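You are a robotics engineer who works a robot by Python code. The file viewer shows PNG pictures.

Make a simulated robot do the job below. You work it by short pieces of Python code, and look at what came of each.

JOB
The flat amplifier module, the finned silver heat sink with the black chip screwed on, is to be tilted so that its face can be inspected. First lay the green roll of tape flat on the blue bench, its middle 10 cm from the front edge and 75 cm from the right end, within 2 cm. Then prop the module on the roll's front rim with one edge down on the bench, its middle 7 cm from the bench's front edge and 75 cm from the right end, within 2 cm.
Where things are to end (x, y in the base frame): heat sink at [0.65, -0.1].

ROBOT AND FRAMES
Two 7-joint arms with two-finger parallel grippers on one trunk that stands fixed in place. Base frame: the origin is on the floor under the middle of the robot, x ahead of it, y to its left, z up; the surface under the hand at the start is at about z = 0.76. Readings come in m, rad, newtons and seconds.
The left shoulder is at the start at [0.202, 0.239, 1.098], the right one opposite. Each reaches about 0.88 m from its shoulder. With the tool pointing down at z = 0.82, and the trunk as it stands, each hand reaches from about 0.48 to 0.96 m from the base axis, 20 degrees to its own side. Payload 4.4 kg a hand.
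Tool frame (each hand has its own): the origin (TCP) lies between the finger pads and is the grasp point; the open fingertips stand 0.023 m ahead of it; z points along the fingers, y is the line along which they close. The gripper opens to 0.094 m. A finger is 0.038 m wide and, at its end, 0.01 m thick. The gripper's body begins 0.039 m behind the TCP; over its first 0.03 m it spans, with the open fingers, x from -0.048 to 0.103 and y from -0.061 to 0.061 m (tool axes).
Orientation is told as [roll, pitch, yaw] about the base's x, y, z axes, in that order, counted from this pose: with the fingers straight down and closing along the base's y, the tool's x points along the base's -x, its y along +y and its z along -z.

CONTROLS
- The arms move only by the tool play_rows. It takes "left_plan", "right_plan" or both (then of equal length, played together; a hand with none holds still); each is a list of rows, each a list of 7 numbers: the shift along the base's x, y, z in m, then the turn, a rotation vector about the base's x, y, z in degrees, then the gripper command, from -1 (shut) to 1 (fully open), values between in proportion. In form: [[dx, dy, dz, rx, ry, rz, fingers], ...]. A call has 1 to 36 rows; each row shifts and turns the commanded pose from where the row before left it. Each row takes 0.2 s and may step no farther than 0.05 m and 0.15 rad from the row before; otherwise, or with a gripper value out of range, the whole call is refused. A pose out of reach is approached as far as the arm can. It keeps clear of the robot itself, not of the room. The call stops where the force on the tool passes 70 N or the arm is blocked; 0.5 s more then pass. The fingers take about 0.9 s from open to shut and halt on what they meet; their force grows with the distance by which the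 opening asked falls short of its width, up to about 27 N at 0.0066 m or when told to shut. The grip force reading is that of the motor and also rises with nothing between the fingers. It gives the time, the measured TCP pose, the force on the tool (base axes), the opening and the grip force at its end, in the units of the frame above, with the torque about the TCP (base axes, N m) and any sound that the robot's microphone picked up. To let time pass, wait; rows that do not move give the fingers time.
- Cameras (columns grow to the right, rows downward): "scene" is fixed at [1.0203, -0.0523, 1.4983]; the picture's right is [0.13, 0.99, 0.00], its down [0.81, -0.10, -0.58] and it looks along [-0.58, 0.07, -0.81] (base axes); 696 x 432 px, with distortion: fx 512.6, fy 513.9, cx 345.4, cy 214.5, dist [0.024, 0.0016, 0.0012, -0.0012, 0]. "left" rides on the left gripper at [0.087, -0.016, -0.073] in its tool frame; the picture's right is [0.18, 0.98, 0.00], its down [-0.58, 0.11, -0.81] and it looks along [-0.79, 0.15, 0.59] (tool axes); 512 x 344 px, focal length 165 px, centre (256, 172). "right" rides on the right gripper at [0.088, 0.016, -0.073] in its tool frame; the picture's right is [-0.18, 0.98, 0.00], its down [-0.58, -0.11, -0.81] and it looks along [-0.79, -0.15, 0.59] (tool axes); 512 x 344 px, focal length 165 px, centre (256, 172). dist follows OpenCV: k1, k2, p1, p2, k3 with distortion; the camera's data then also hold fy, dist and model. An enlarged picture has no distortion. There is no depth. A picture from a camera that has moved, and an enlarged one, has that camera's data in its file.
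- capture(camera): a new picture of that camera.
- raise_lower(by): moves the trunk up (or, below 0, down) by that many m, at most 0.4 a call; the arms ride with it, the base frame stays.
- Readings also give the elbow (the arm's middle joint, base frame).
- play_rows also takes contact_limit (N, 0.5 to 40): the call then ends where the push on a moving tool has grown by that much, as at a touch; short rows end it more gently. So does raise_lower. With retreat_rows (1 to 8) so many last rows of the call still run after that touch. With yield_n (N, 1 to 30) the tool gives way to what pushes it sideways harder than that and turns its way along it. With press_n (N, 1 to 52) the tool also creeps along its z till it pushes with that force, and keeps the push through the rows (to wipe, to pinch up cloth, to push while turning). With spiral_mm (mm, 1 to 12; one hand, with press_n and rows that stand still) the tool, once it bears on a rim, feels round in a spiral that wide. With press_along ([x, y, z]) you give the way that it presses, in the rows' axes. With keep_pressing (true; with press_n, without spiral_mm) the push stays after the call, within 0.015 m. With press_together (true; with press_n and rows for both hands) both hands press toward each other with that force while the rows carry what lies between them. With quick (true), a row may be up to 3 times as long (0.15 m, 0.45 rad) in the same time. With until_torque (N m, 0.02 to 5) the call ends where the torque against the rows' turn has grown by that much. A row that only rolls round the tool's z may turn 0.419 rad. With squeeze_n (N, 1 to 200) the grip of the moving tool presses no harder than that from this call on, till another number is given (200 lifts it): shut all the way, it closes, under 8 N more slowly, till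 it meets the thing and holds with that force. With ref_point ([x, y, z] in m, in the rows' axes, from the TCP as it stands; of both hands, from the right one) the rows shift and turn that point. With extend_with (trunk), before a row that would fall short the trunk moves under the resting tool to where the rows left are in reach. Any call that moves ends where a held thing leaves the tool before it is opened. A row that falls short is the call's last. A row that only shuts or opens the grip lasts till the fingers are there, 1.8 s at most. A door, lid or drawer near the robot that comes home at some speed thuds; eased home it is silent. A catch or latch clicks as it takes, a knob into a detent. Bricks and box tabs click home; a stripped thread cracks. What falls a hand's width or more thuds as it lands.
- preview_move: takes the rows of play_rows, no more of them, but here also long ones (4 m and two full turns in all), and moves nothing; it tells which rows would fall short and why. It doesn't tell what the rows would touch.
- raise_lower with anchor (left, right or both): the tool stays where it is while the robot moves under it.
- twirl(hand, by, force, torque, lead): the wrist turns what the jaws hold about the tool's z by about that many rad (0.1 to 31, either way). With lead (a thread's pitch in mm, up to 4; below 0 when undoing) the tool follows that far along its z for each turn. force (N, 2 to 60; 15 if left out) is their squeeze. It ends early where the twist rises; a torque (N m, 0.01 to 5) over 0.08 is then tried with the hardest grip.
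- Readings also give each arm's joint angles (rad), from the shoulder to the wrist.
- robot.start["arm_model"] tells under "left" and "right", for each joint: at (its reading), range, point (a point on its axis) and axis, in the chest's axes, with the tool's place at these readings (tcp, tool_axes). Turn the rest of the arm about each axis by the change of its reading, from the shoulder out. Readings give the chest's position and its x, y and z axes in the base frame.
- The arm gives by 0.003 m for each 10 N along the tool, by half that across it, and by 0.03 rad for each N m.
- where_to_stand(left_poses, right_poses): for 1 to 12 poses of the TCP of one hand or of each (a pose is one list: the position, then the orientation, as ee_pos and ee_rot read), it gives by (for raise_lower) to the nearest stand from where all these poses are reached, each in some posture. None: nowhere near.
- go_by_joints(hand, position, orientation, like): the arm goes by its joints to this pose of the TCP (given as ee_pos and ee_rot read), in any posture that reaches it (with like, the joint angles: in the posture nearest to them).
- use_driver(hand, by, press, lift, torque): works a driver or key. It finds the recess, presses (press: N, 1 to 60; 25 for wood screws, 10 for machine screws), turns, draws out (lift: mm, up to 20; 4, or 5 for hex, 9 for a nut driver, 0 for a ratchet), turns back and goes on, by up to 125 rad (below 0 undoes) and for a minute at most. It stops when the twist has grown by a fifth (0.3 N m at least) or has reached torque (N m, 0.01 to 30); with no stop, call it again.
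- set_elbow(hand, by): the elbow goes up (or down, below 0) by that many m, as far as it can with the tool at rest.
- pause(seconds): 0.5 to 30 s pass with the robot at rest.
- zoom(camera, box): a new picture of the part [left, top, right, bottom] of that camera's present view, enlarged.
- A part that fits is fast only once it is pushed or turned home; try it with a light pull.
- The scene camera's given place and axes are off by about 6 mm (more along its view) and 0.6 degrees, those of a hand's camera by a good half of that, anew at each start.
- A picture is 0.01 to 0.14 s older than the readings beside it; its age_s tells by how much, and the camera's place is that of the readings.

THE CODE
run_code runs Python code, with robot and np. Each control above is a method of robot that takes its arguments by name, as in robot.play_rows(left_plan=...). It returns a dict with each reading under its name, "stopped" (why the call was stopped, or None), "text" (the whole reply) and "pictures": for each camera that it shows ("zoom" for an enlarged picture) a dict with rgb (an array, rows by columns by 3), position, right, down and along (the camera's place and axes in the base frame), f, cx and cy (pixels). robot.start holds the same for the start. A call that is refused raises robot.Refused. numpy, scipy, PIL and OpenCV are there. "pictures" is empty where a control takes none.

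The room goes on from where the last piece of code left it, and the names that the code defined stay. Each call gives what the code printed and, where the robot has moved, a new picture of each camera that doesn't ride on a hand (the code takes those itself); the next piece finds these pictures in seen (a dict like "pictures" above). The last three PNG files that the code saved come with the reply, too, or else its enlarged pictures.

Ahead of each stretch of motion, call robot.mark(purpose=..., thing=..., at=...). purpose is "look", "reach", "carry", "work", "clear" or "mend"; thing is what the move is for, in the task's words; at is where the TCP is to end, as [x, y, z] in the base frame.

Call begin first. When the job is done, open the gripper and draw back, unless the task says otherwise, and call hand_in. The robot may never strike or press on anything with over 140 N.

Request:
begin()

```text
The code runs in /workdir/runs/start0.
time: 0.0
left_ee_pos: [0.6, 0.254, 1.0273]
left_ee_rot: [0.0, 0.0, -0.001]
left_contact_force: [0.0, 0.3, 0.7]
left_ft_torque: [0.0, -0.04, 0.02]
left_finger_gap: 0.0942
left_grip_force: 0.1
left_joint angles: [1.403, 1.279, -0.478, 2.117, 1.648, -1.951, 1.133]
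left_elbow: [0.4342, 0.5308, 1.061]
right_ee_pos: [0.5955, -0.2317, 1.0479]
right_ee_rot: [0.0, 0.0, 0.0]
right_contact_force: [-0.6, 0.7, 0.1]
right_ft_torque: [0.01, -0.01, 0.02]
right_finger_gap: 0.094
right_grip_force: 0.1
right_joint angles: [1.489, 1.23, -0.506, 2.121, 1.684, -1.991, 1.213]
right_elbow: [0.4556, -0.5157, 1.0669]
trunk travel left (down, up): [-0.111, 0.277]
chest position: [0.1577, -0.0004, 1.1026]
chest axes: [[0.8726, -0.0002, -0.4884], [0.0002, 1.0, 0.0], [0.4884, -0.0001, 0.8726]]
at 0 s; pictures: scene
```

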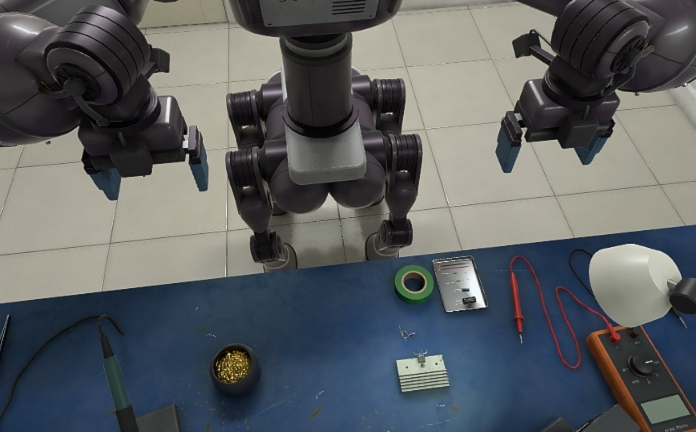

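```python
from PIL import Image
import cv2
print(robot.start.keys())
s=robot.start['pictures']['scene']
print({k:v for k,v in s.items() if k!='rgb'})
def save(p,name,scale=1):
    im=Image.fromarray(p['rgb'].astype(np.uint8))
    if scale!=1: im=im.resize((int(im.width*scale),int(im.height*scale)),Image.LANCZOS)
    im.save(name)
z=robot.zoom(camera='scene',box=[370,240,510,330]); z1=z['pictures']['zoom']; save(z1,'z1.png')
print({k:v for k,v in z1.items() if k!='rgb'}, z1['rgb'].shape)
z=robot.zoom(camera='scene',box=[365,320,485,400]); z2=z['pictures']['zoom']; save(z2,'z2.png')
print({k:v for k,v in z2.items() if k!='rgb'}, z2['rgb'].shape)
save(s,'s.png',2)
```

```text
dict_keys(['stopped', 'text', 'time', 'left_ee_pos', 'left_ee_rot', 'left_contact_force', 'left_ft_torque', 'left_finger_gap', 'left_grip_force', 'left_joint angles', 'left_elbow', 'right_ee_pos', 'right_ee_rot', 'right_contact_force', 'right_ft_torque', 'right_finger_gap', 'right_grip_force', 'right_joint angles', 'right_elbow', 'trunk travel left (down, up)', 'chest position', 'chest axes', 'pictures', 'arm_model'])
{'position': array([ 1.0203, -0.0523,  1.4983]), 'right': array([0.1269, 0.9919, 0.    ]), 'down': array([ 0.8078, -0.1034, -0.5803]), 'along': array([-0.5757,  0.0737, -0.8144]), 'f': 512.6, 'cx': 345.4, 'cy': 214.5, 'fy': 513.9, 'dist': array([ 0.024 ,  0.0016,  0.0012, -0.0012,  0.    ]), 'model': 'radial', 'age_s': 0.097}
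{'position': array([ 1.0203, -0.0523,  1.4983]), 'right': array([0.1269, 0.9919, 0.    ]), 'down': array([ 0.8078, -0.1034, -0.5803]), 'along': array([-0.5757,  0.0737, -0.8144]), 'f': 2483.7, 'cx': -109.9, 'cy': -122.9, 'age_s': 0.097} (434, 696, 3)
{'position': array([ 1.0203, -0.0523,  1.4983]), 'right': array([0.1269, 0.9919, 0.    ]), 'down': array([ 0.8078, -0.1034, -0.5803]), 'along': array([-0.5757,  0.0737, -0.8144]), 'f': 2806.7, 'cx': -87.2, 'cy': -574.4, 'age_s': 0.097} (434, 696, 3)
at 0 s; pictures: z1.png, z2.png, s.png
```

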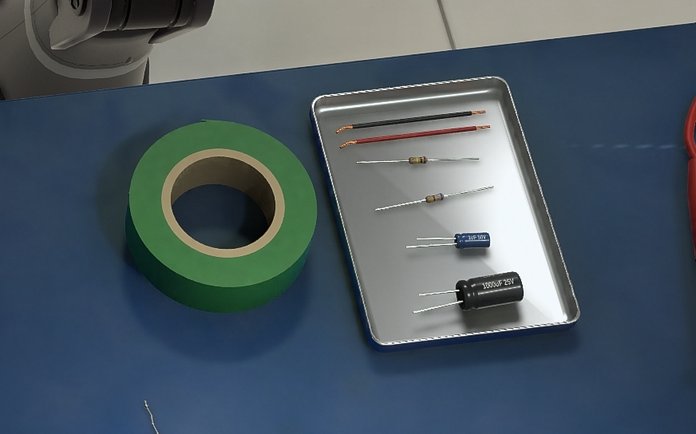

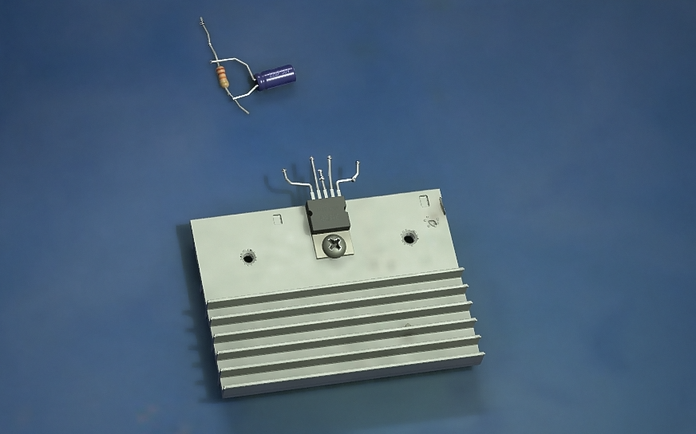

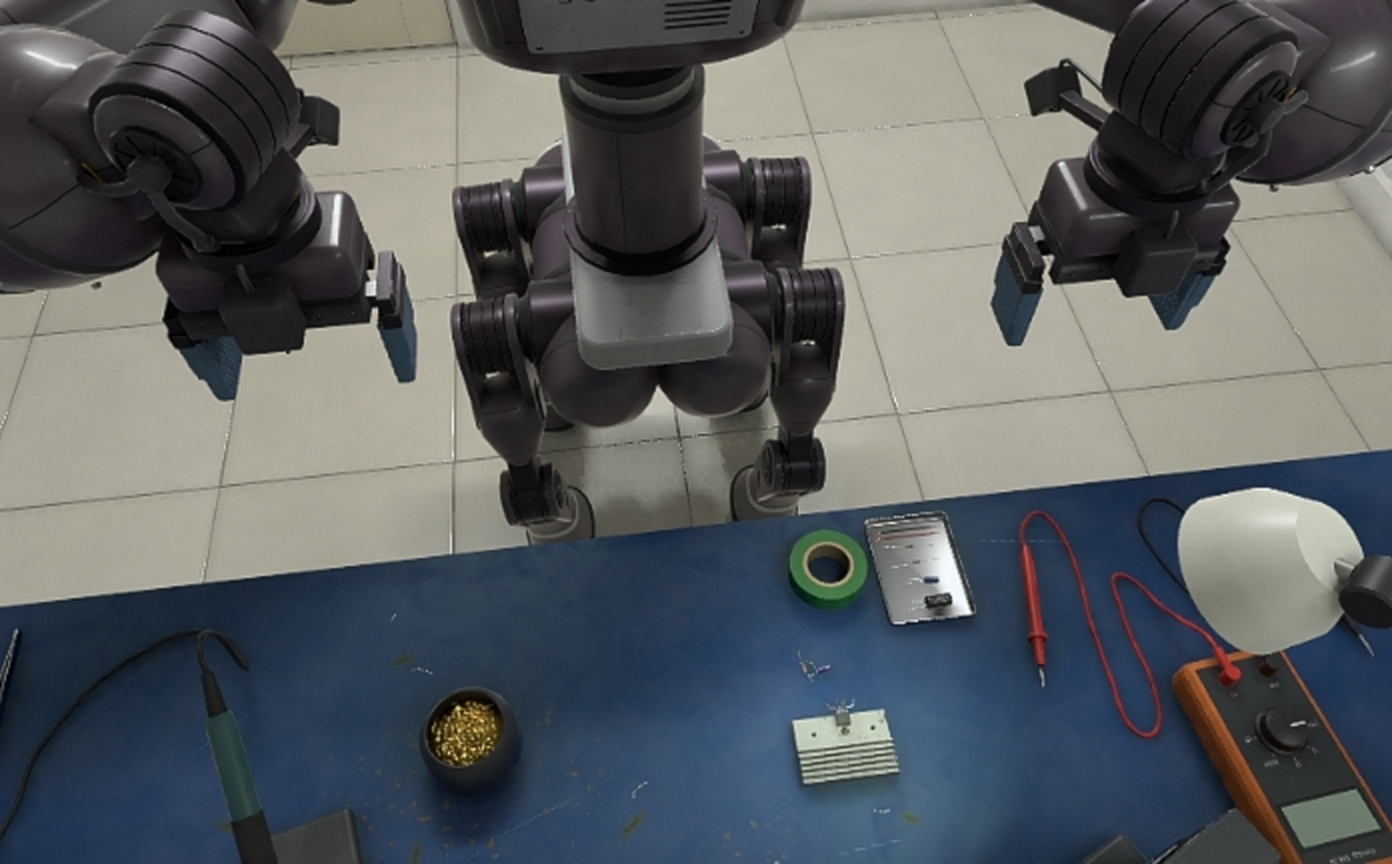

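```python
def ray(p,u,v):
    f=p['f']; fy=p.get('fy',f)
    if 'dist' in p:
        K=np.array([[f,0,p['cx']],[0,fy,p['cy']],[0,0,1]])
        x,y=cv2.undistortPoints(np.array([[[u,v]]],float),K,np.array(p['dist'],float))[0,0]
    else: x,y=(u-p['cx'])/f,(v-p['cy'])/fy
    d=np.array(p['along'])+x*np.array(p['right'])+y*np.array(p['down'])
    return np.array(p['position']),d/np.linalg.norm(d)
def hit(p,u,v,z):
    o,d=ray(p,u,v); return o+d*(z-o[2])/d[2]
def proj(p,P):
    q=np.array(P)-p['position']; f=p['f']; fy=p.get('fy',f)
    x=q@p['right']/(q@p['along']); y=q@p['down']/(q@p['along'])
    if 'dist' in p:
        k1,k2,p1,p2,k3=p['dist']; r2=x*x+y*y; k=1+k1*r2+k2*r2*r2
        x,y=x*k+2*p1*x*y+p2*(r2+2*x*x), y*k+p1*(r2+2*y*y)+2*p2*x*y
    return np.array([p['cx']+f*x,p['cy']+fy*y])
np.set_printoptions(precision=4,suppress=True)
for u,v in [(0,303),(100,292),(225,277),(345,264),(460,250),(600,235),(695,226)]: print('edge',hit(s,u,v,0.76))
for n,(u,v) in dict(roll=(414,283),pot=(234,367),mod=(422,372)).items(): print(n,hit(s,u,v,0.77))
print(proj(s,[0.65,-0.1,0.76]),proj(s,[0.68,-0.1,0.76]))
L0=robot.capture(camera='left')['pictures']['left']; R0=robot.capture(camera='right')['pictures']['right']
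save(L0,'l.png',2); save(R0,'r.png',2)
print({k:v for k,v in L0.items() if k!='rgb'})
print({k:v for k,v in R0.items() if k!='rgb'})
print(robot.start['arm_model'])
```

```text
edge [ 0.5971 -0.5398  0.76  ]
edge [ 0.5981 -0.3905  0.76  ]
edge [ 0.5968 -0.1951  0.76  ]
edge [0.5978 0.0011 0.76  ]
edge [0.5955 0.1967 0.76  ]
edge [0.5961 0.4417 0.76  ]
edge [0.5985 0.6101 0.76  ]
roll [0.6518 0.105  0.77  ]
pot [ 0.7509 -0.1788  0.77  ]
mod [0.7925 0.0873 0.77  ]
[285.6651 299.7355] [286.7999 317.3522]
{'position': array([0.5141, 0.2382, 1.1   ]), 'right': array([-0.1865,  0.9825, -0.0019]), 'down': array([0.5805, 0.1117, 0.8065]), 'along': array([ 0.7926,  0.1493, -0.5912]), 'f': 165.4, 'cx': 256.0, 'cy': 172.0, 'age_s': 0.092}
{'position': array([ 0.5098, -0.216 ,  1.1193]), 'right': array([ 0.1849,  0.9827, -0.0006]), 'down': array([ 0.5819, -0.109 ,  0.8059]), 'along': array([ 0.792 , -0.1494, -0.592 ]), 'f': 165.4, 'cx': 256.0, 'cy': 172.0, 'age_s': 0.072}
{'left': {'at': [1.40359, 1.27968, -0.47839, 2.11726, 1.64829, -1.95093, 1.13342], 'range': [[-1.15192, 2.96706], [-0.40143, 2.56563], [-2.56563, 2.56563], [0.03491, 2.51327], [-2.86234, 2.86234], [-2.00713, 2.00713], [-3.00197, 3.00197]], 'point': [[0.02, 0.1708, 0.0], [0.0415, 0.2394, 0.0174], [0.1033, 0.3316, 0.035], [0.2639, 0.5313, 0.0983], [0.3054, 0.4525, 0.1711], [0.3437, 0.2549, 0.2925], [0.3705, 0.2549, 0.2445]], 'axis': [[0.0, -0.9553, -0.2955], [0.1665, -0.2914, 0.942], [-0.5495, -0.8207, -0.1568], [0.6502, -0.3022, -0.6971], [-0.1627, 0.8408, -0.5163], [-0.7903, -0.4244, -0.442], [-0.4882, 0.0001, 0.8727]], 'slides': [False, False, False, False, False, False, False], 'tcp': [0.4228, 0.2549, 0.1511], 'tool_axes': [[-0.8727, -0.0009, -0.4882], [-0.0007, 1.0, -0.0005], [0.4882, -0.0001, -0.8727]]}, 'right':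 {'at': [1.48946, 1.23046, -0.50527, 2.12005, 1.68494, -1.99142, 1.21283], 'range': [[-1.15192, 2.96706], [-0.40143, 2.56563], [-2.56563, 2.56563], [0.03491, 2.51327], [-2.86234, 2.86234], [-2.00713, 2.00713], [-3.00197, 3.00197]], 'point': [[0.02, -0.1708, 0.0], [0.0418, -0.2388, 0.0192], [0.1087, -0.3265, 0.0406], [0.2792, -0.5144, 0.1133], [0.3117, -0.4323, 0.187], [0.3305, -0.2314, 0.3074], [0.3573, -0.2314, 0.2594]], 'axis': [[0.0, -0.9553, 0.2955], [-0.0813, -0.2945, -0.9522], [0.5955, -0.7805, 0.1906], [-0.6601, -0.34, 0.6699], [0.0798, 0.855, 0.5125], [0.8173, -0.3505, 0.4574], [0.4884, 0.0, -0.8726]], 'slides': [False, False, False, False, False, False, False], 'tcp': [0.4096, -0.2314, 0.1661], 'tool_axes': [[-0.8726, 0.0001, -0.4884], [0.0001, 1.0, 0.0001], [0.4884, 0.0, -0.8726]]}}
at 0 s; pictures: l.png, r.png
```

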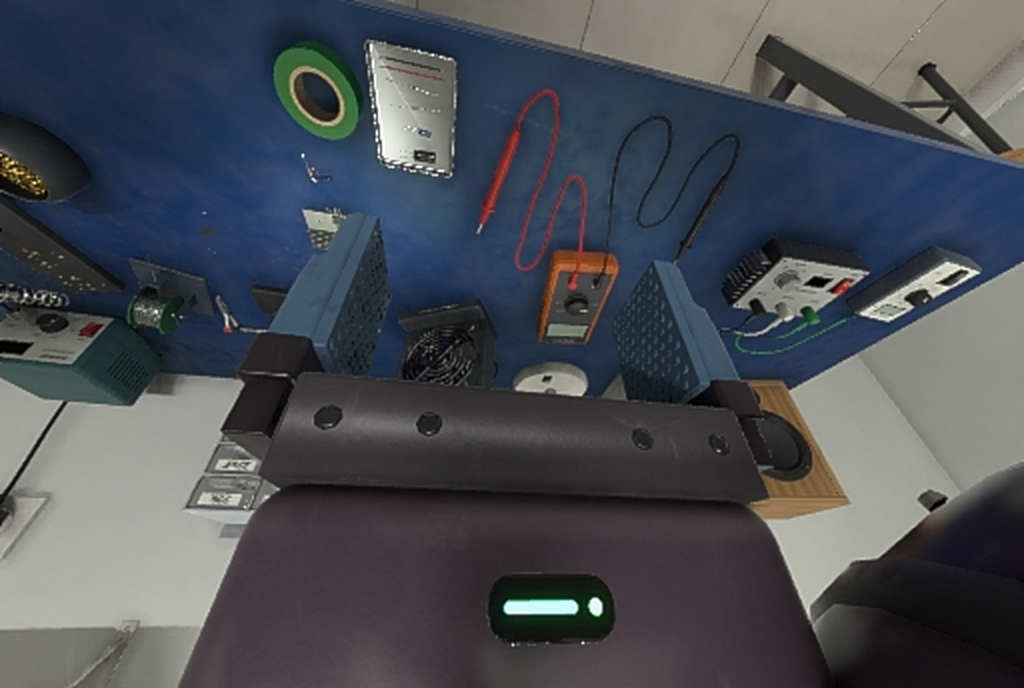

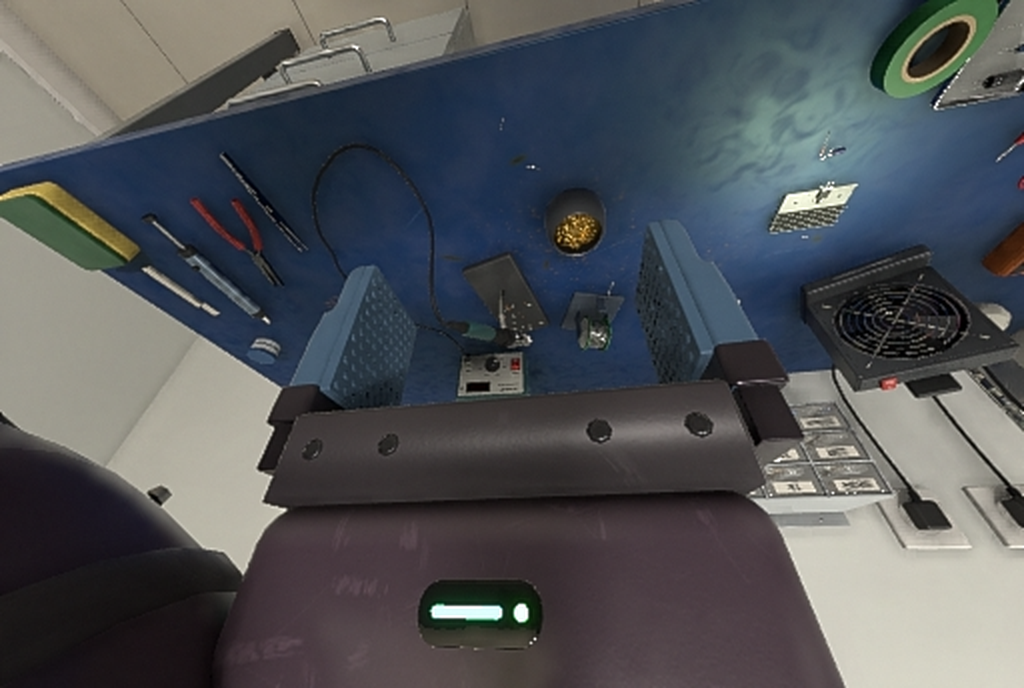

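```python
def zoom(cam,box,name):
    p=robot.zoom(camera=cam,box=box)['pictures']['zoom']; save(p,name); return p
zl1=zoom('left',[120,5,240,125],'zl1.png')
zr1=zoom('right',[370,0,512,125],'zr1.png')
zr2=zoom('right',[0,60,170,200],'zr2.png')
for p in (zl1,zr1,zr2): print(p['rgb'].shape,p['f'],p['cx'],p['cy'])
for u,v in [(0,168),(200,118),(400,68),(650,3)]: print('R edge',hit(R0,u/2,v/2,0.76))
for u,v in [(20,230),(150,310),(275,387)]: print('R end',hit(R0,u/2,v/2,0.76))
for u,v in [(400,14),(700,88),(1000,160)]: print('L edge',hit(L0,u/2,v/2,0.76))
```

```text
(344, 512, 3) 474.0 473.9 478.7
(344, 512, 3) 455.1 -192.5 473.3
(344, 512, 3) 406.3 629.0 275.2
R edge [ 0.5789 -0.7841  0.76  ]
R edge [ 0.579  -0.5312  0.76  ]
R edge [ 0.5791 -0.3272  0.76  ]
R edge [ 0.5778 -0.1218  0.76  ]
R end [ 0.6407 -0.8667  0.76  ]
R end [ 0.7922 -0.8628  0.76  ]
R end [ 1.0524 -0.8564  0.76  ]
L edge [0.5815 0.1664 0.76  ]
L edge [0.5804 0.4118 0.76  ]
L edge [0.5776 0.7393 0.76  ]
at 0 s; pictures: zl1.png, zr1.png, zr2.png
```

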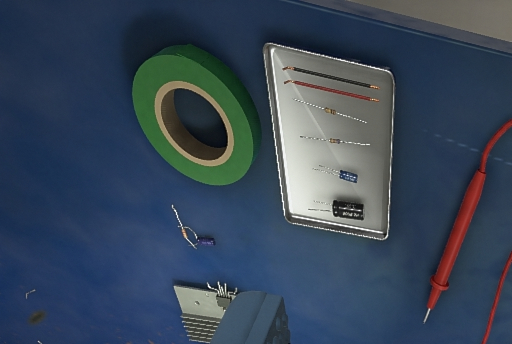

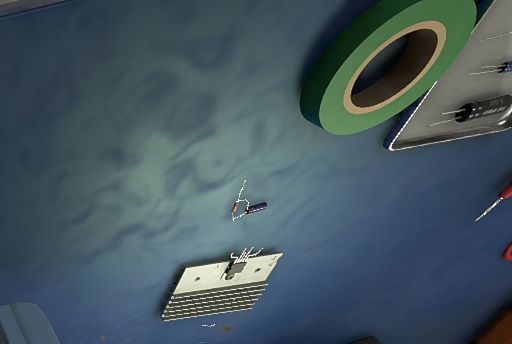

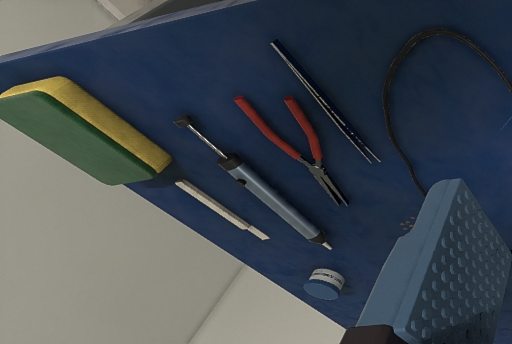

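```python
def tri(obs):
    A=np.zeros((3,3));b=np.zeros(3);rs=[ray(*o) for o in obs]
    for o,d in rs:
        M=np.eye(3)-np.outer(d,d);A+=M;b+=M@o
    P=np.linalg.solve(A,b)
    return P,[np.linalg.norm(np.cross(P-o,d)) for o,d in rs]
pts={'cap':[(z2,277,77),(zl1,206,241),(zr1,257,208)],
'res':[(z2,223,77),(zl1,185,233),(zr1,236,207)],
'c1':[(z2,191,220),(zl1,174,286),(zr1,186,268)],
'c2':[(z2,439,189),(zr1,283,253)],
'bigcap':[(z1,492,290),(zl1,349,210),(zr1,487,108)],
'scap':[(z1,473,240),(zl1,349,176)],
'r1':[(z1,417,160),(zl1,330,112)],
'r2':[(z1,434,198),(zl1,335,140)]}
for k,o in pts.items():
    print(k,*tri(o))
    if len(o)==3: print('   LR',*tri(o[1:]))
a=zoom('scene',[390,338,456,400],'a.png')
b=zoom('scene',[385,255,445,310],'b.png')
c=zoom('right',[378,80,438,125],'c.png')
for n,p in (('a',a),('b',b),('c',c)): save(p,n+'.png',2); print(p['rgb'].shape,p['f'])
```

```text
cap [0.7262 0.0837 0.7575] [np.float64(0.005051001660400868), np.float64(0.005529038260320883), np.float64(0.0013201291479453898)]
   LR [0.7219 0.0809 0.7621] [np.float64(0.0013463824332935702), np.float64(0.0013463824332935017)]
res [0.7237 0.0693 0.7558] [np.float64(0.004824858837387415), np.float64(0.005229132979635258), np.float64(0.0012994622326818388)]
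   LR [0.7195 0.0669 0.7602] [np.float64(0.001186615767745287), np.float64(0.0011866157677454868)]
c1 [0.7654 0.0516 0.7617] [np.float64(0.004713678633895156), np.float64(0.0049747954869503695), np.float64(0.0005514116935416996)]
   LR [0.7615 0.049  0.7653] [np.float64(0.0010961702548038903), np.float64(0.0010961702548040273)]
c2 [0.7675 0.1241 0.7594] [np.float64(0.000473431604799466), np.float64(0.0004734316047995775)]
bigcap [0.6835 0.1862 0.7608] [np.float64(0.004554491330781127), np.float64(0.005212084190732668), np.float64(0.0028344718865473953)]
   LR [0.679  0.1831 0.7665] [np.float64(0.0016003383297433366), np.float64(0.0016003383297436048)]
scap [0.6639 0.1852 0.7534] [np.float64(0.004304544774462248), np.float64(0.00430454477446227)]
r1 [0.631  0.1746 0.7522] [np.float64(0.004469796562558628), np.float64(0.004469796562558567)]
r2 [0.6456 0.1768 0.7514] [np.float64(0.004526019255324561), np.float64(0.0045260192553245315)]
(434, 696, 3) 3625.3
(434, 696, 3) 4064.5
(344, 512, 3) 1264.1
at 0 s; pictures: a.png, b.png, c.png
```

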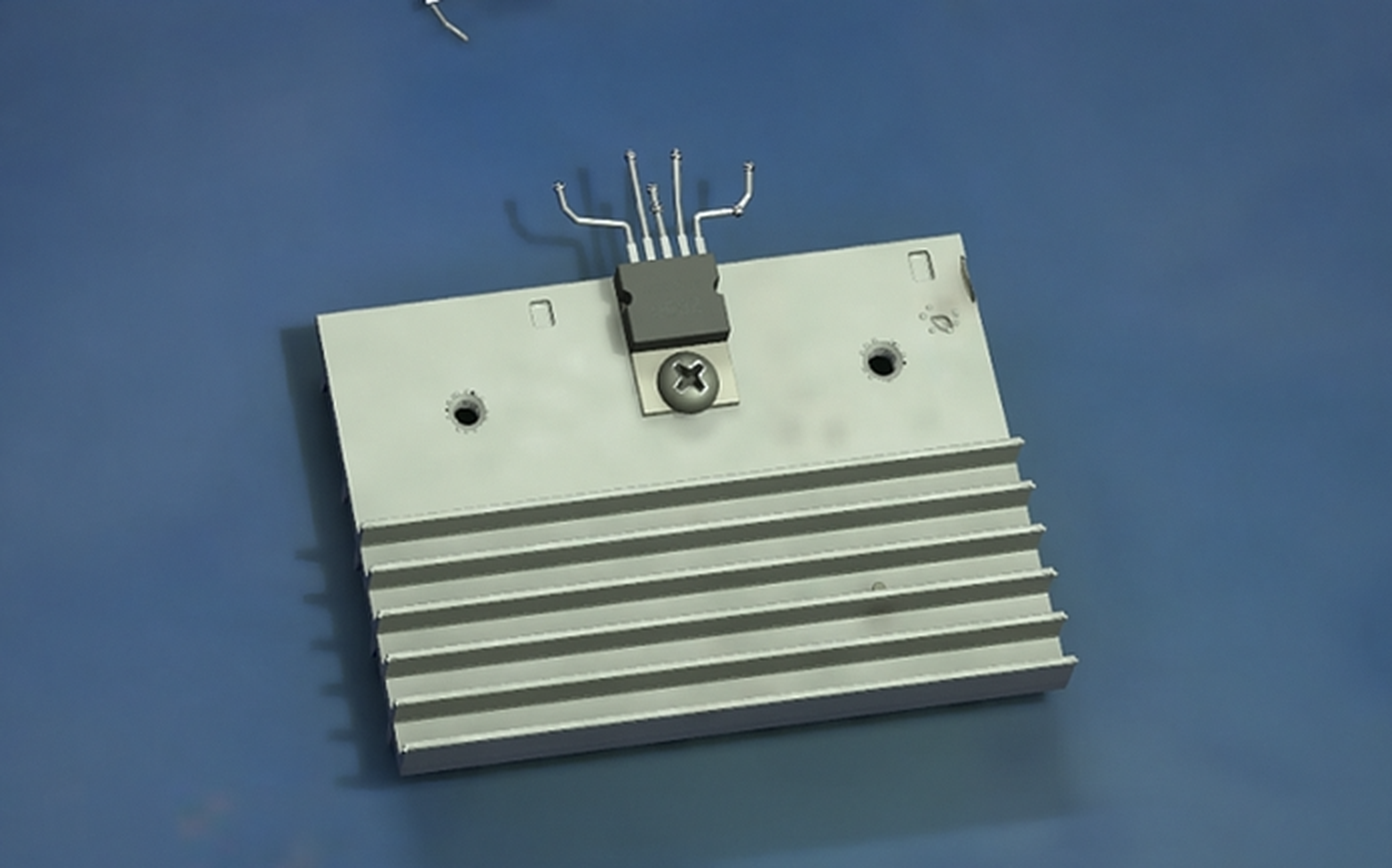

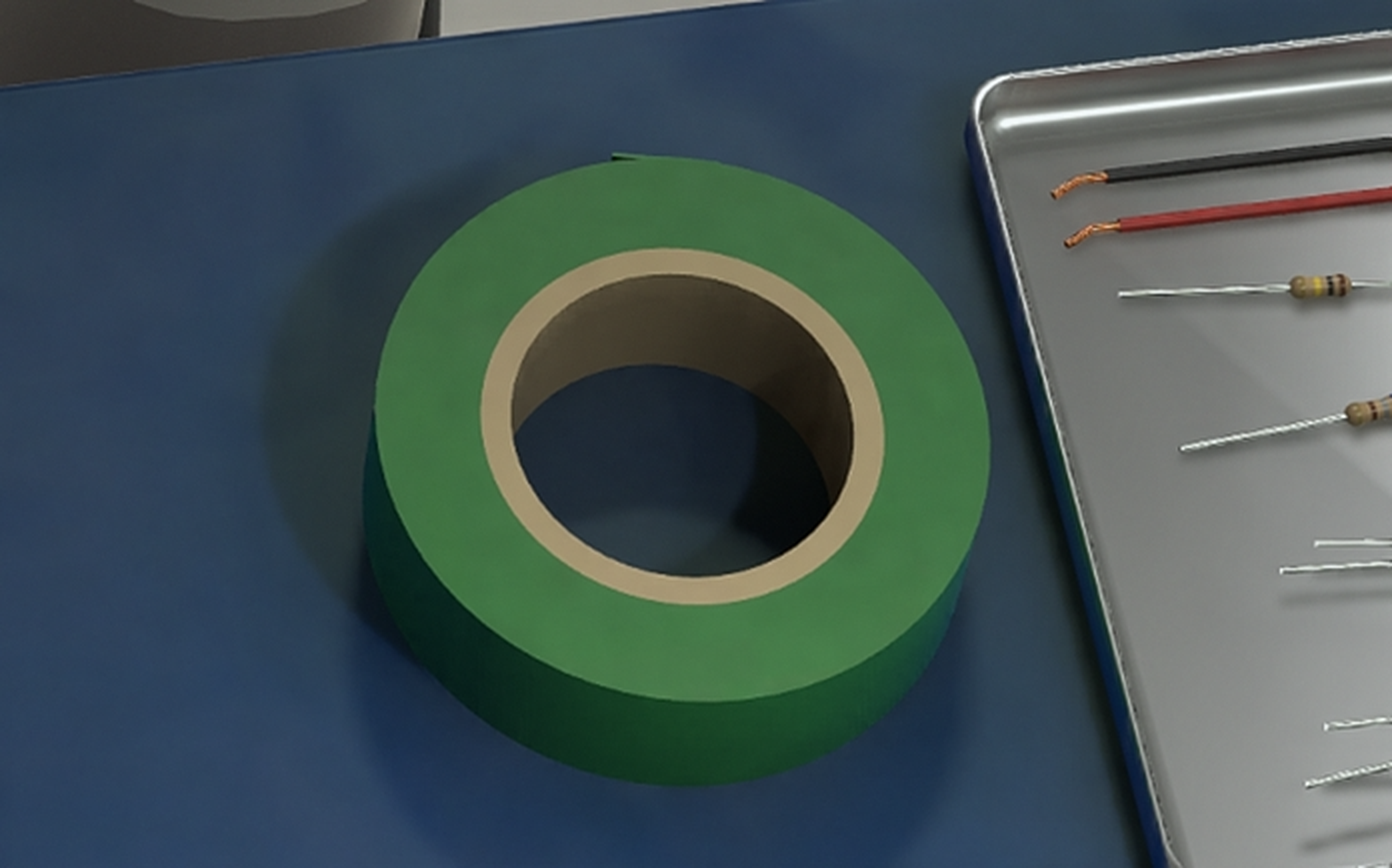

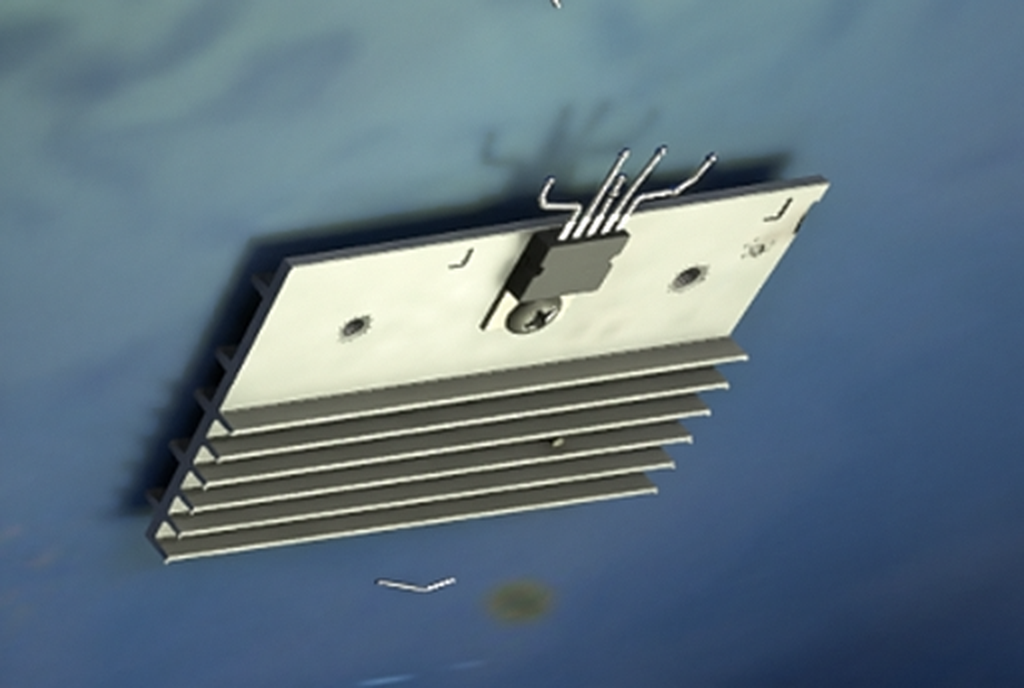

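```python
d=zoom('left',[140,70,200,125],'d.png')
e=zoom('left',[130,15,200,75],'e.png')
f_=zoom('right',[425,0,505,55],'f.png')
for n,p in (('d',d),('e',e),('f',f_)): save(p,n+'.png',2); print(p['rgb'].shape,p['f'])
```

```text
(344, 512, 3) 1034.3
(344, 512, 3) 948.1
(344, 512, 3) 1034.3
at 0 s; pictures: d.png, e.png, f.png
```

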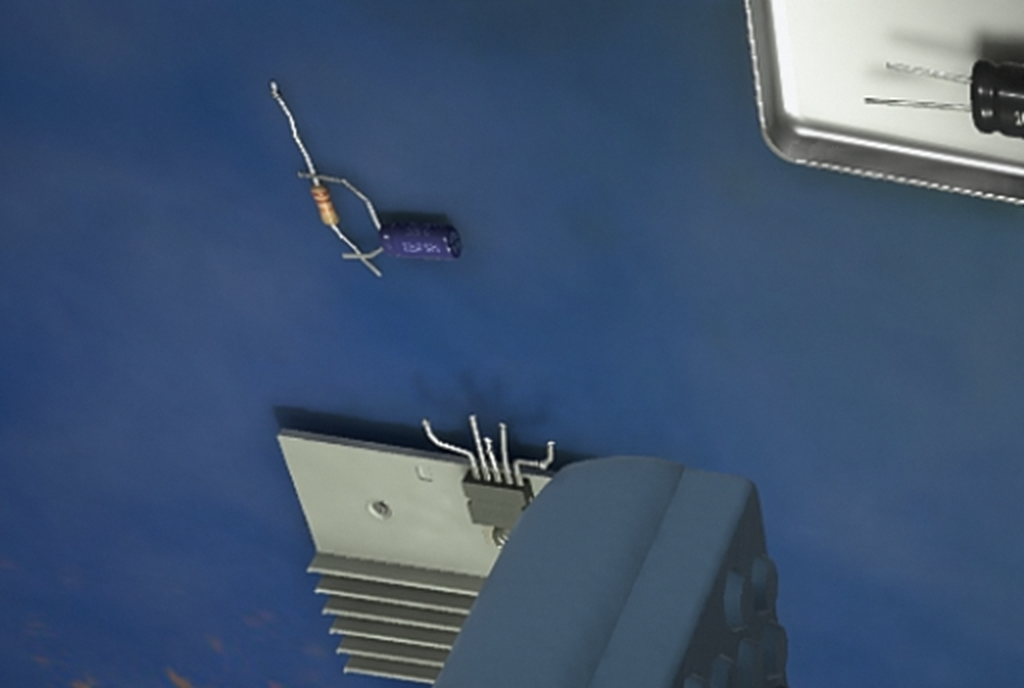

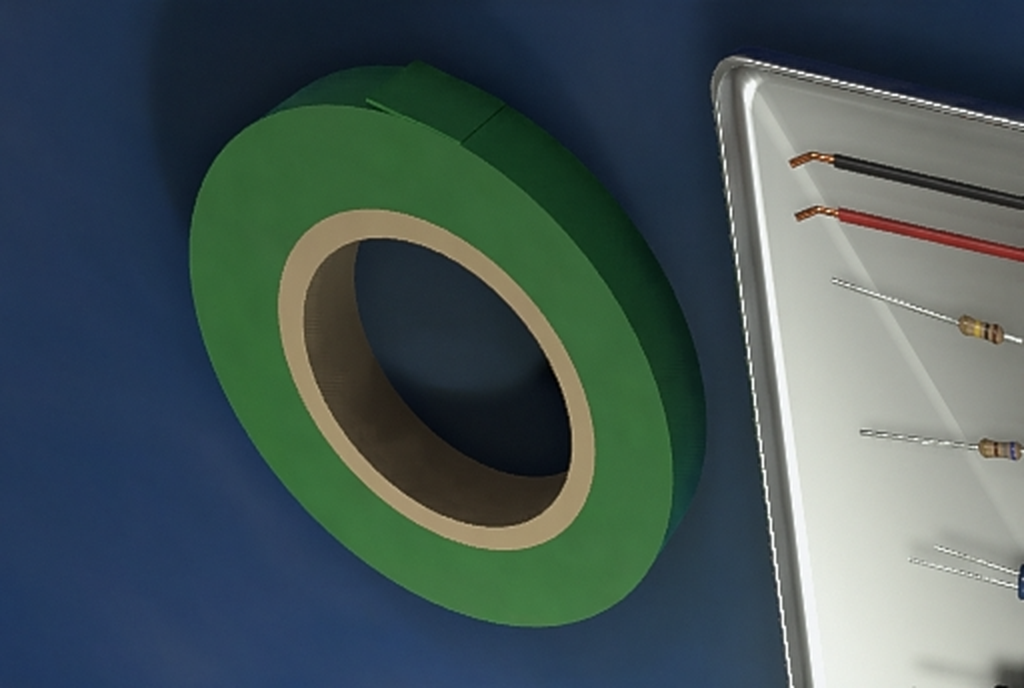

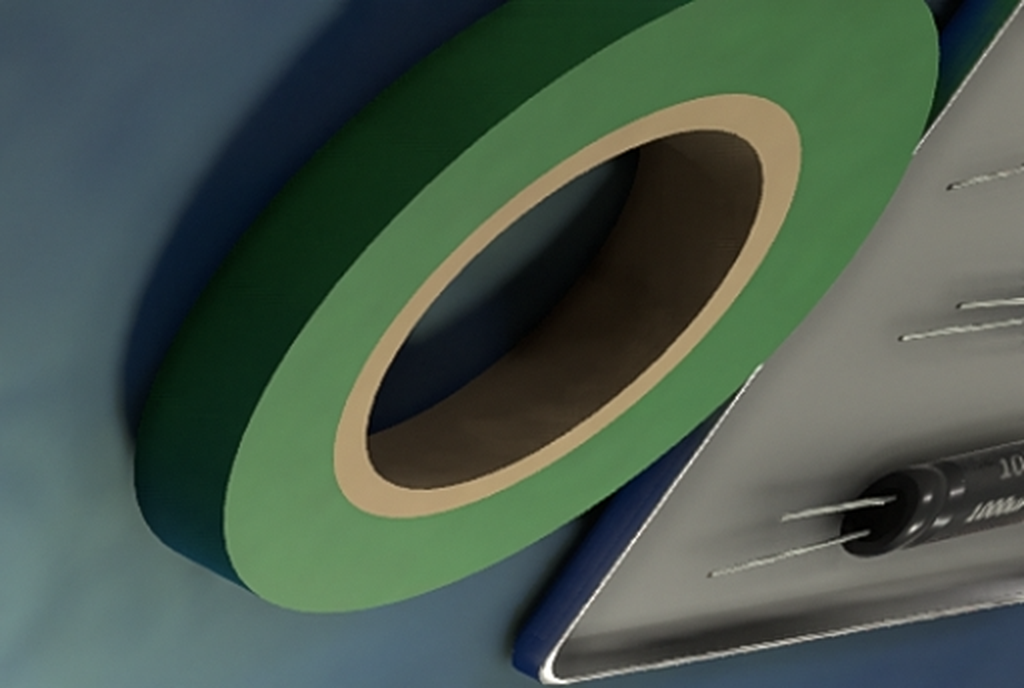

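```python
from scipy.optimize import least_squares
from scipy.spatial.transform import Rotation as Rot
def corr(p,x):
    # x: 3 translation + 3 rotation in the camera's own axes
    M=np.array([p['right'],p['down'],p['along']]).T
    U,_,Vt=np.linalg.svd(M); M=U@Vt
    M2=M@Rot.from_rotvec(x[3:6]).as_matrix()
    q={k:v for k,v in p.items()}
    q['position']=np.array(p['position'])+M@x[:3]; q['right'],q['down'],q['along']=M2.T
    return q
def h(p,cam,u,v,sc=2): return (p,cam,(u+0.5)/sc-0.5,(v+0.5)/sc-0.5)
S,Lc,Rc=0,1,2
P={'c1':[h(a,S,317,316),h(c,Rc,291,266),h(d,Lc,278,435)],
'c2':[h(a,S,961,234),h(c,Rc,830,182)],
'h1':[h(a,S,466,410),h(c,Rc,355,326),h(d,Lc,379,509)],
'h2':[h(a,S,883,360),h(c,Rc,688,277)],
'f1a':[h(a,S,361,527),h(c,Rc,231,432),h(d,Lc,307,570)],
'f1b':[h(a,S,1023,439),h(c,Rc,747,357)],
'f6a':[h(a,S,402,751),h(c,Rc,167,561),h(d,Lc,344,670)],
'f6b':[h(a,S,1077,659),h(c,Rc,657,490)],
'bb':[h(a,S,402,775),h(c,Rc,146,537)],
'l1':[h(a,S,559,187),h(c,Rc,551,180),h(d,Lc,426,423)],
'l2':[h(a,S,631,154),h(c,Rc,626,151),h(d,Lc,473,417)],
'l4':[h(a,S,676,153),h(c,Rc,663,149),h(d,Lc,503,425)],
'l5':[h(a,S,750,166),h(c,Rc,713,157),h(d,Lc,552,444)],
'cap':[h(z2,S,277,77,1),h(d,Lc,420,241),h(zr1,Rc,257,208,1)],
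'res':[h(z2,S,223,77,1),h(d,Lc,325,205),h(zr1,Rc,236,207,1)],
'w1':[h(b,S,1119,295),h(e,Lc,833,280)],
'w2':[h(b,S,1181,450),h(e,Lc,861,432),h(f_,Rc,948,188)],
'w3':[h(b,S,1315,543),h(e,Lc,936,548),h(f_,Rc,959,306)],
'w4':[h(b,S,1281,571),h(e,Lc,910,560),h(f_,Rc,900,339)],
'w5':[h(b,S,1324,727),h(d,Lc,888,66),h(f_,Rc,783,518)],
'w6':[h(b,S,1307,784),h(d,Lc,865,101),h(f_,Rc,709,575)],
'tab':[h(b,S,612,154),h(e,Lc,366,100)],
}
rim=[h(b,S,*q) for q in [(376,400),(990,445),(700,701),(720,163),(450,232),(900,632),(470,610)]]+\
    [h(e,Lc,*q) for q in [(190,250),(320,105),(671,490),(540,627),(300,498),(560,231)]]+\
    [h(f_,Rc,*q) for q in [(225,520),(330,612),(939,60),(400,223)]]
core=[h(b,S,*q) for q in [(481,410),(885,440),(668,248),(698,604)]]+[h(e,Lc,*q) for q in [(278,305),(365,209),(595,455),(503,550)]]+[h(f_,Rc,*q) for q in [(334,462),(402,518),(801,155),(738,94)]]
bot=[h(b,S,*q) for q in [(690,786),(900,698),(500,728)]]+[h(e,Lc,*q) for q in [(706,415),(610,198),(680,315)]]+[h(f_,Rc,*q) for q in [(135,465),(300,165),(450,40)]]
names=list(P); 
def unpack(x): return x[:18].reshape(3,6),x[18:24],x[24:].reshape(-1,3)
def res(x):
    C,(rx,ry,zt,zb,R,Ri),X=unpack(x); r=[]
    for i,sg in enumerate([1,0.55,0.55]):
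        r+=list(C[i,:3]/(np.array([0.004,0.004,0.007])*sg))+list(C[i,3:]/(np.radians(0.45)*sg))
    for n,Xp in zip(names,X):
        for p,cam,u,v in P[n]:
            q=corr(p,C[cam]); dist=np.linalg.norm(Xp-q['position'])
            r+=list((proj(q,Xp)-[u,v])/0.8)
    for lst,z,rad in ((rim,zt,R),(core,zt,Ri),(bot,zb,R)):
        for p,cam,u,v in lst:
            w=hit(corr(p,C[cam]),u,v,z); r.append((np.hypot(w[0]-rx,w[1]-ry)-rad)/0.0004)
    r.append((zb-0.76)/0.003)
    I=names.index
    for m,n in (('c1','c2'),('c1','h1'),('c1','h2'),('f1a','f1b'),('f1a','f6a'),('f1a','f6b')): r.append((X[I(m),2]-X[I(n),2])/0.0003)
    return np.array(r)
X0=[tri([(p,u,v) for p,cam,u,v in P[n]])[0] for n in names]
x0=np.r_[np.zeros(18),0.64,0.10,0.779,0.76,0.03,0.02,np.ravel(X0)]
sol=least_squares(res,x0,loss='soft_l1',x_scale=0.001)
C,roll,X=unpack(sol.x); print(sol.cost); print(C[:,:3],np.degrees(C[:,3:])); print('roll',roll)
for n,Xp in zip(names,X): print(n,Xp)
sc_=corr(s,C[0])
for u,v in [(0,303),(225,277),(460,250),(695,226)]: print('edge',hit(sc_,u,v,roll[3]))
for q in [(313,100),(374,345),(503,78),(580,318)]: print('tray',hit(corr(z1,C[0]),*q,roll[3]+0.008))
print('pot',hit(sc_,234,367,0.80))
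```

```text
15.423131976547452
[[-0.0019 -0.0045 -0.0072]
 [-0.0007  0.0002  0.0014]
 [ 0.0011 -0.0004 -0.    ]] [[ 0.4226 -0.3451  0.1583]
 [-0.0393 -0.0258  0.0504]
 [-0.0053  0.0445 -0.2119]]
roll [0.6425 0.0996 0.7782 0.759  0.0308 0.0203]
c1 [0.7606 0.0493 0.7658]
c2 [0.7606 0.1182 0.7658]
h1 [0.7725 0.0629 0.766 ]
h2 [0.7729 0.107  0.7659]
f1a [0.7847 0.0491 0.771 ]
f1b [0.7845 0.1182 0.771 ]
f6a [0.8075 0.0491 0.771 ]
f6b [0.8072 0.1182 0.771 ]
bb [0.808  0.0494 0.7642]
l1 [0.7512 0.0769 0.7687]
l2 [0.7486 0.0851 0.7685]
l4 [0.7491 0.0898 0.7686]
l5 [0.7515 0.0973 0.7686]
cap [0.7218 0.0814 0.7619]
res [0.7193 0.0668 0.7604]
w1 [0.6245 0.1517 0.7607]
w2 [0.6432 0.1537 0.7608]
w3 [0.6564 0.1642 0.7628]
w4 [0.659  0.16   0.7626]
w5 [0.6778 0.1595 0.7653]
w6 [0.6838 0.1558 0.7652]
tab [0.6107 0.099  0.7779]
edge [ 0.5828 -0.5569  0.759 ]
edge [ 0.5832 -0.2044  0.759 ]
edge [0.5826 0.194  0.759 ]
edge [0.5866 0.6118 0.759 ]
tray [0.6019 0.1409 0.767 ]
tray [0.6943 0.1399 0.767 ]
tray [0.6017 0.2082 0.767 ]
tray [0.6935 0.2085 0.767 ]
pot [ 0.7525 -0.1818  0.8   ]
at 0 s; pictures: none, as the robot has not moved
```

```python
def hity(p,u,v,y):
    o,dd=ray(p,u,v); return o+dd*(y-o[1])/dd[1]
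cc=corr(c,C[2]); aa=corr(a,C[0])
for q in [(253,277),(217,350),(196,392),(172,443),(147,495),(285,259),(291,266),(146,537),(167,561)]:
    print(q,hity(cc,q[0]/2-.25,q[1]/2-.25,0.0492))
# lamp from shadows
l1=X[names.index('l1')]; sh=hit(aa,510/2,203/2,0.759); dl=(l1-sh)/np.linalg.norm(l1-sh); print(dl)
f6=X[names.index('f6a')]; sh2=hit(aa,337/2,783/2,0.759); dl2=(f6-sh2)/np.linalg.norm(f6-sh2); print(dl2)
for zz in (1.0,1.05,1.1,1.15,1.2): print(zz,hit(sc_,615,285,zz),l1+dl*(zz-l1[2])/dl[2],f6+dl2*(zz-f6[2])/dl2[2])
print('fan',hit(R0,803/2,288/2,0.76),hit(R0,925/2,247/2,0.76),hit(L0,400/2,318/2,0.76),hit(L0,480/2,303/2,0.76))
print('iron',tri([(sc_,104,350),(R0,448/2,328/2)]))
g=zoom('scene',[480,100,620,190],'g.png'); save(g,'g.png',2)
g2=zoom('scene',[70,115,220,210],'g2.png'); save(g2,'g2.png',2)
g3=zoom('right',[382,93,402,120],'g3.png'); save(g3,'g3.png',2)
```

```text
(253, 277) [0.7659 0.0492 0.7595]
(217, 350) [0.7778 0.0492 0.7596]
(196, 392) [0.785  0.0492 0.7595]
(172, 443) [0.7937 0.0492 0.7598]
(147, 495) [0.803  0.0492 0.76  ]
(285, 259) [0.7605 0.0492 0.764 ]
(291, 266) [0.7606 0.0492 0.7659]
(146, 537) [0.8079 0.0492 0.7642]
(167, 561) [0.8075 0.0492 0.7712]
[0.2241 0.3585 0.9062]
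[0.0798 0.4192 0.9044]
1.0 [0.7894 0.2709 1.    ] [0.8084 0.1684 1.    ] [0.8277 0.1552 1.    ]
1.05 [0.8122 0.2388 1.05  ] [0.8208 0.1882 1.05  ] [0.8321 0.1784 1.05  ]
1.1 [0.835  0.2067 1.1   ] [0.8331 0.2079 1.1   ] [0.8365 0.2016 1.1   ]
1.15 [0.8578 0.1746 1.15  ] [0.8455 0.2277 1.15  ] [0.841  0.2248 1.15  ]
1.2 [0.8806 0.1425 1.2   ] [0.8579 0.2475 1.2   ] [0.8454 0.2479 1.2   ]
fan [0.9318 0.1455 0.76  ] [0.8791 0.2648 0.76  ] [0.9353 0.1383 0.76  ] [0.8776 0.2581 0.76  ]
iron (array([ 0.7507, -0.3222,  0.9087]), [np.float64(0.004742801942224516), np.float64(0.004742801942224426)])
at 0 s; pictures: g.png, g2.png, g3.png
```

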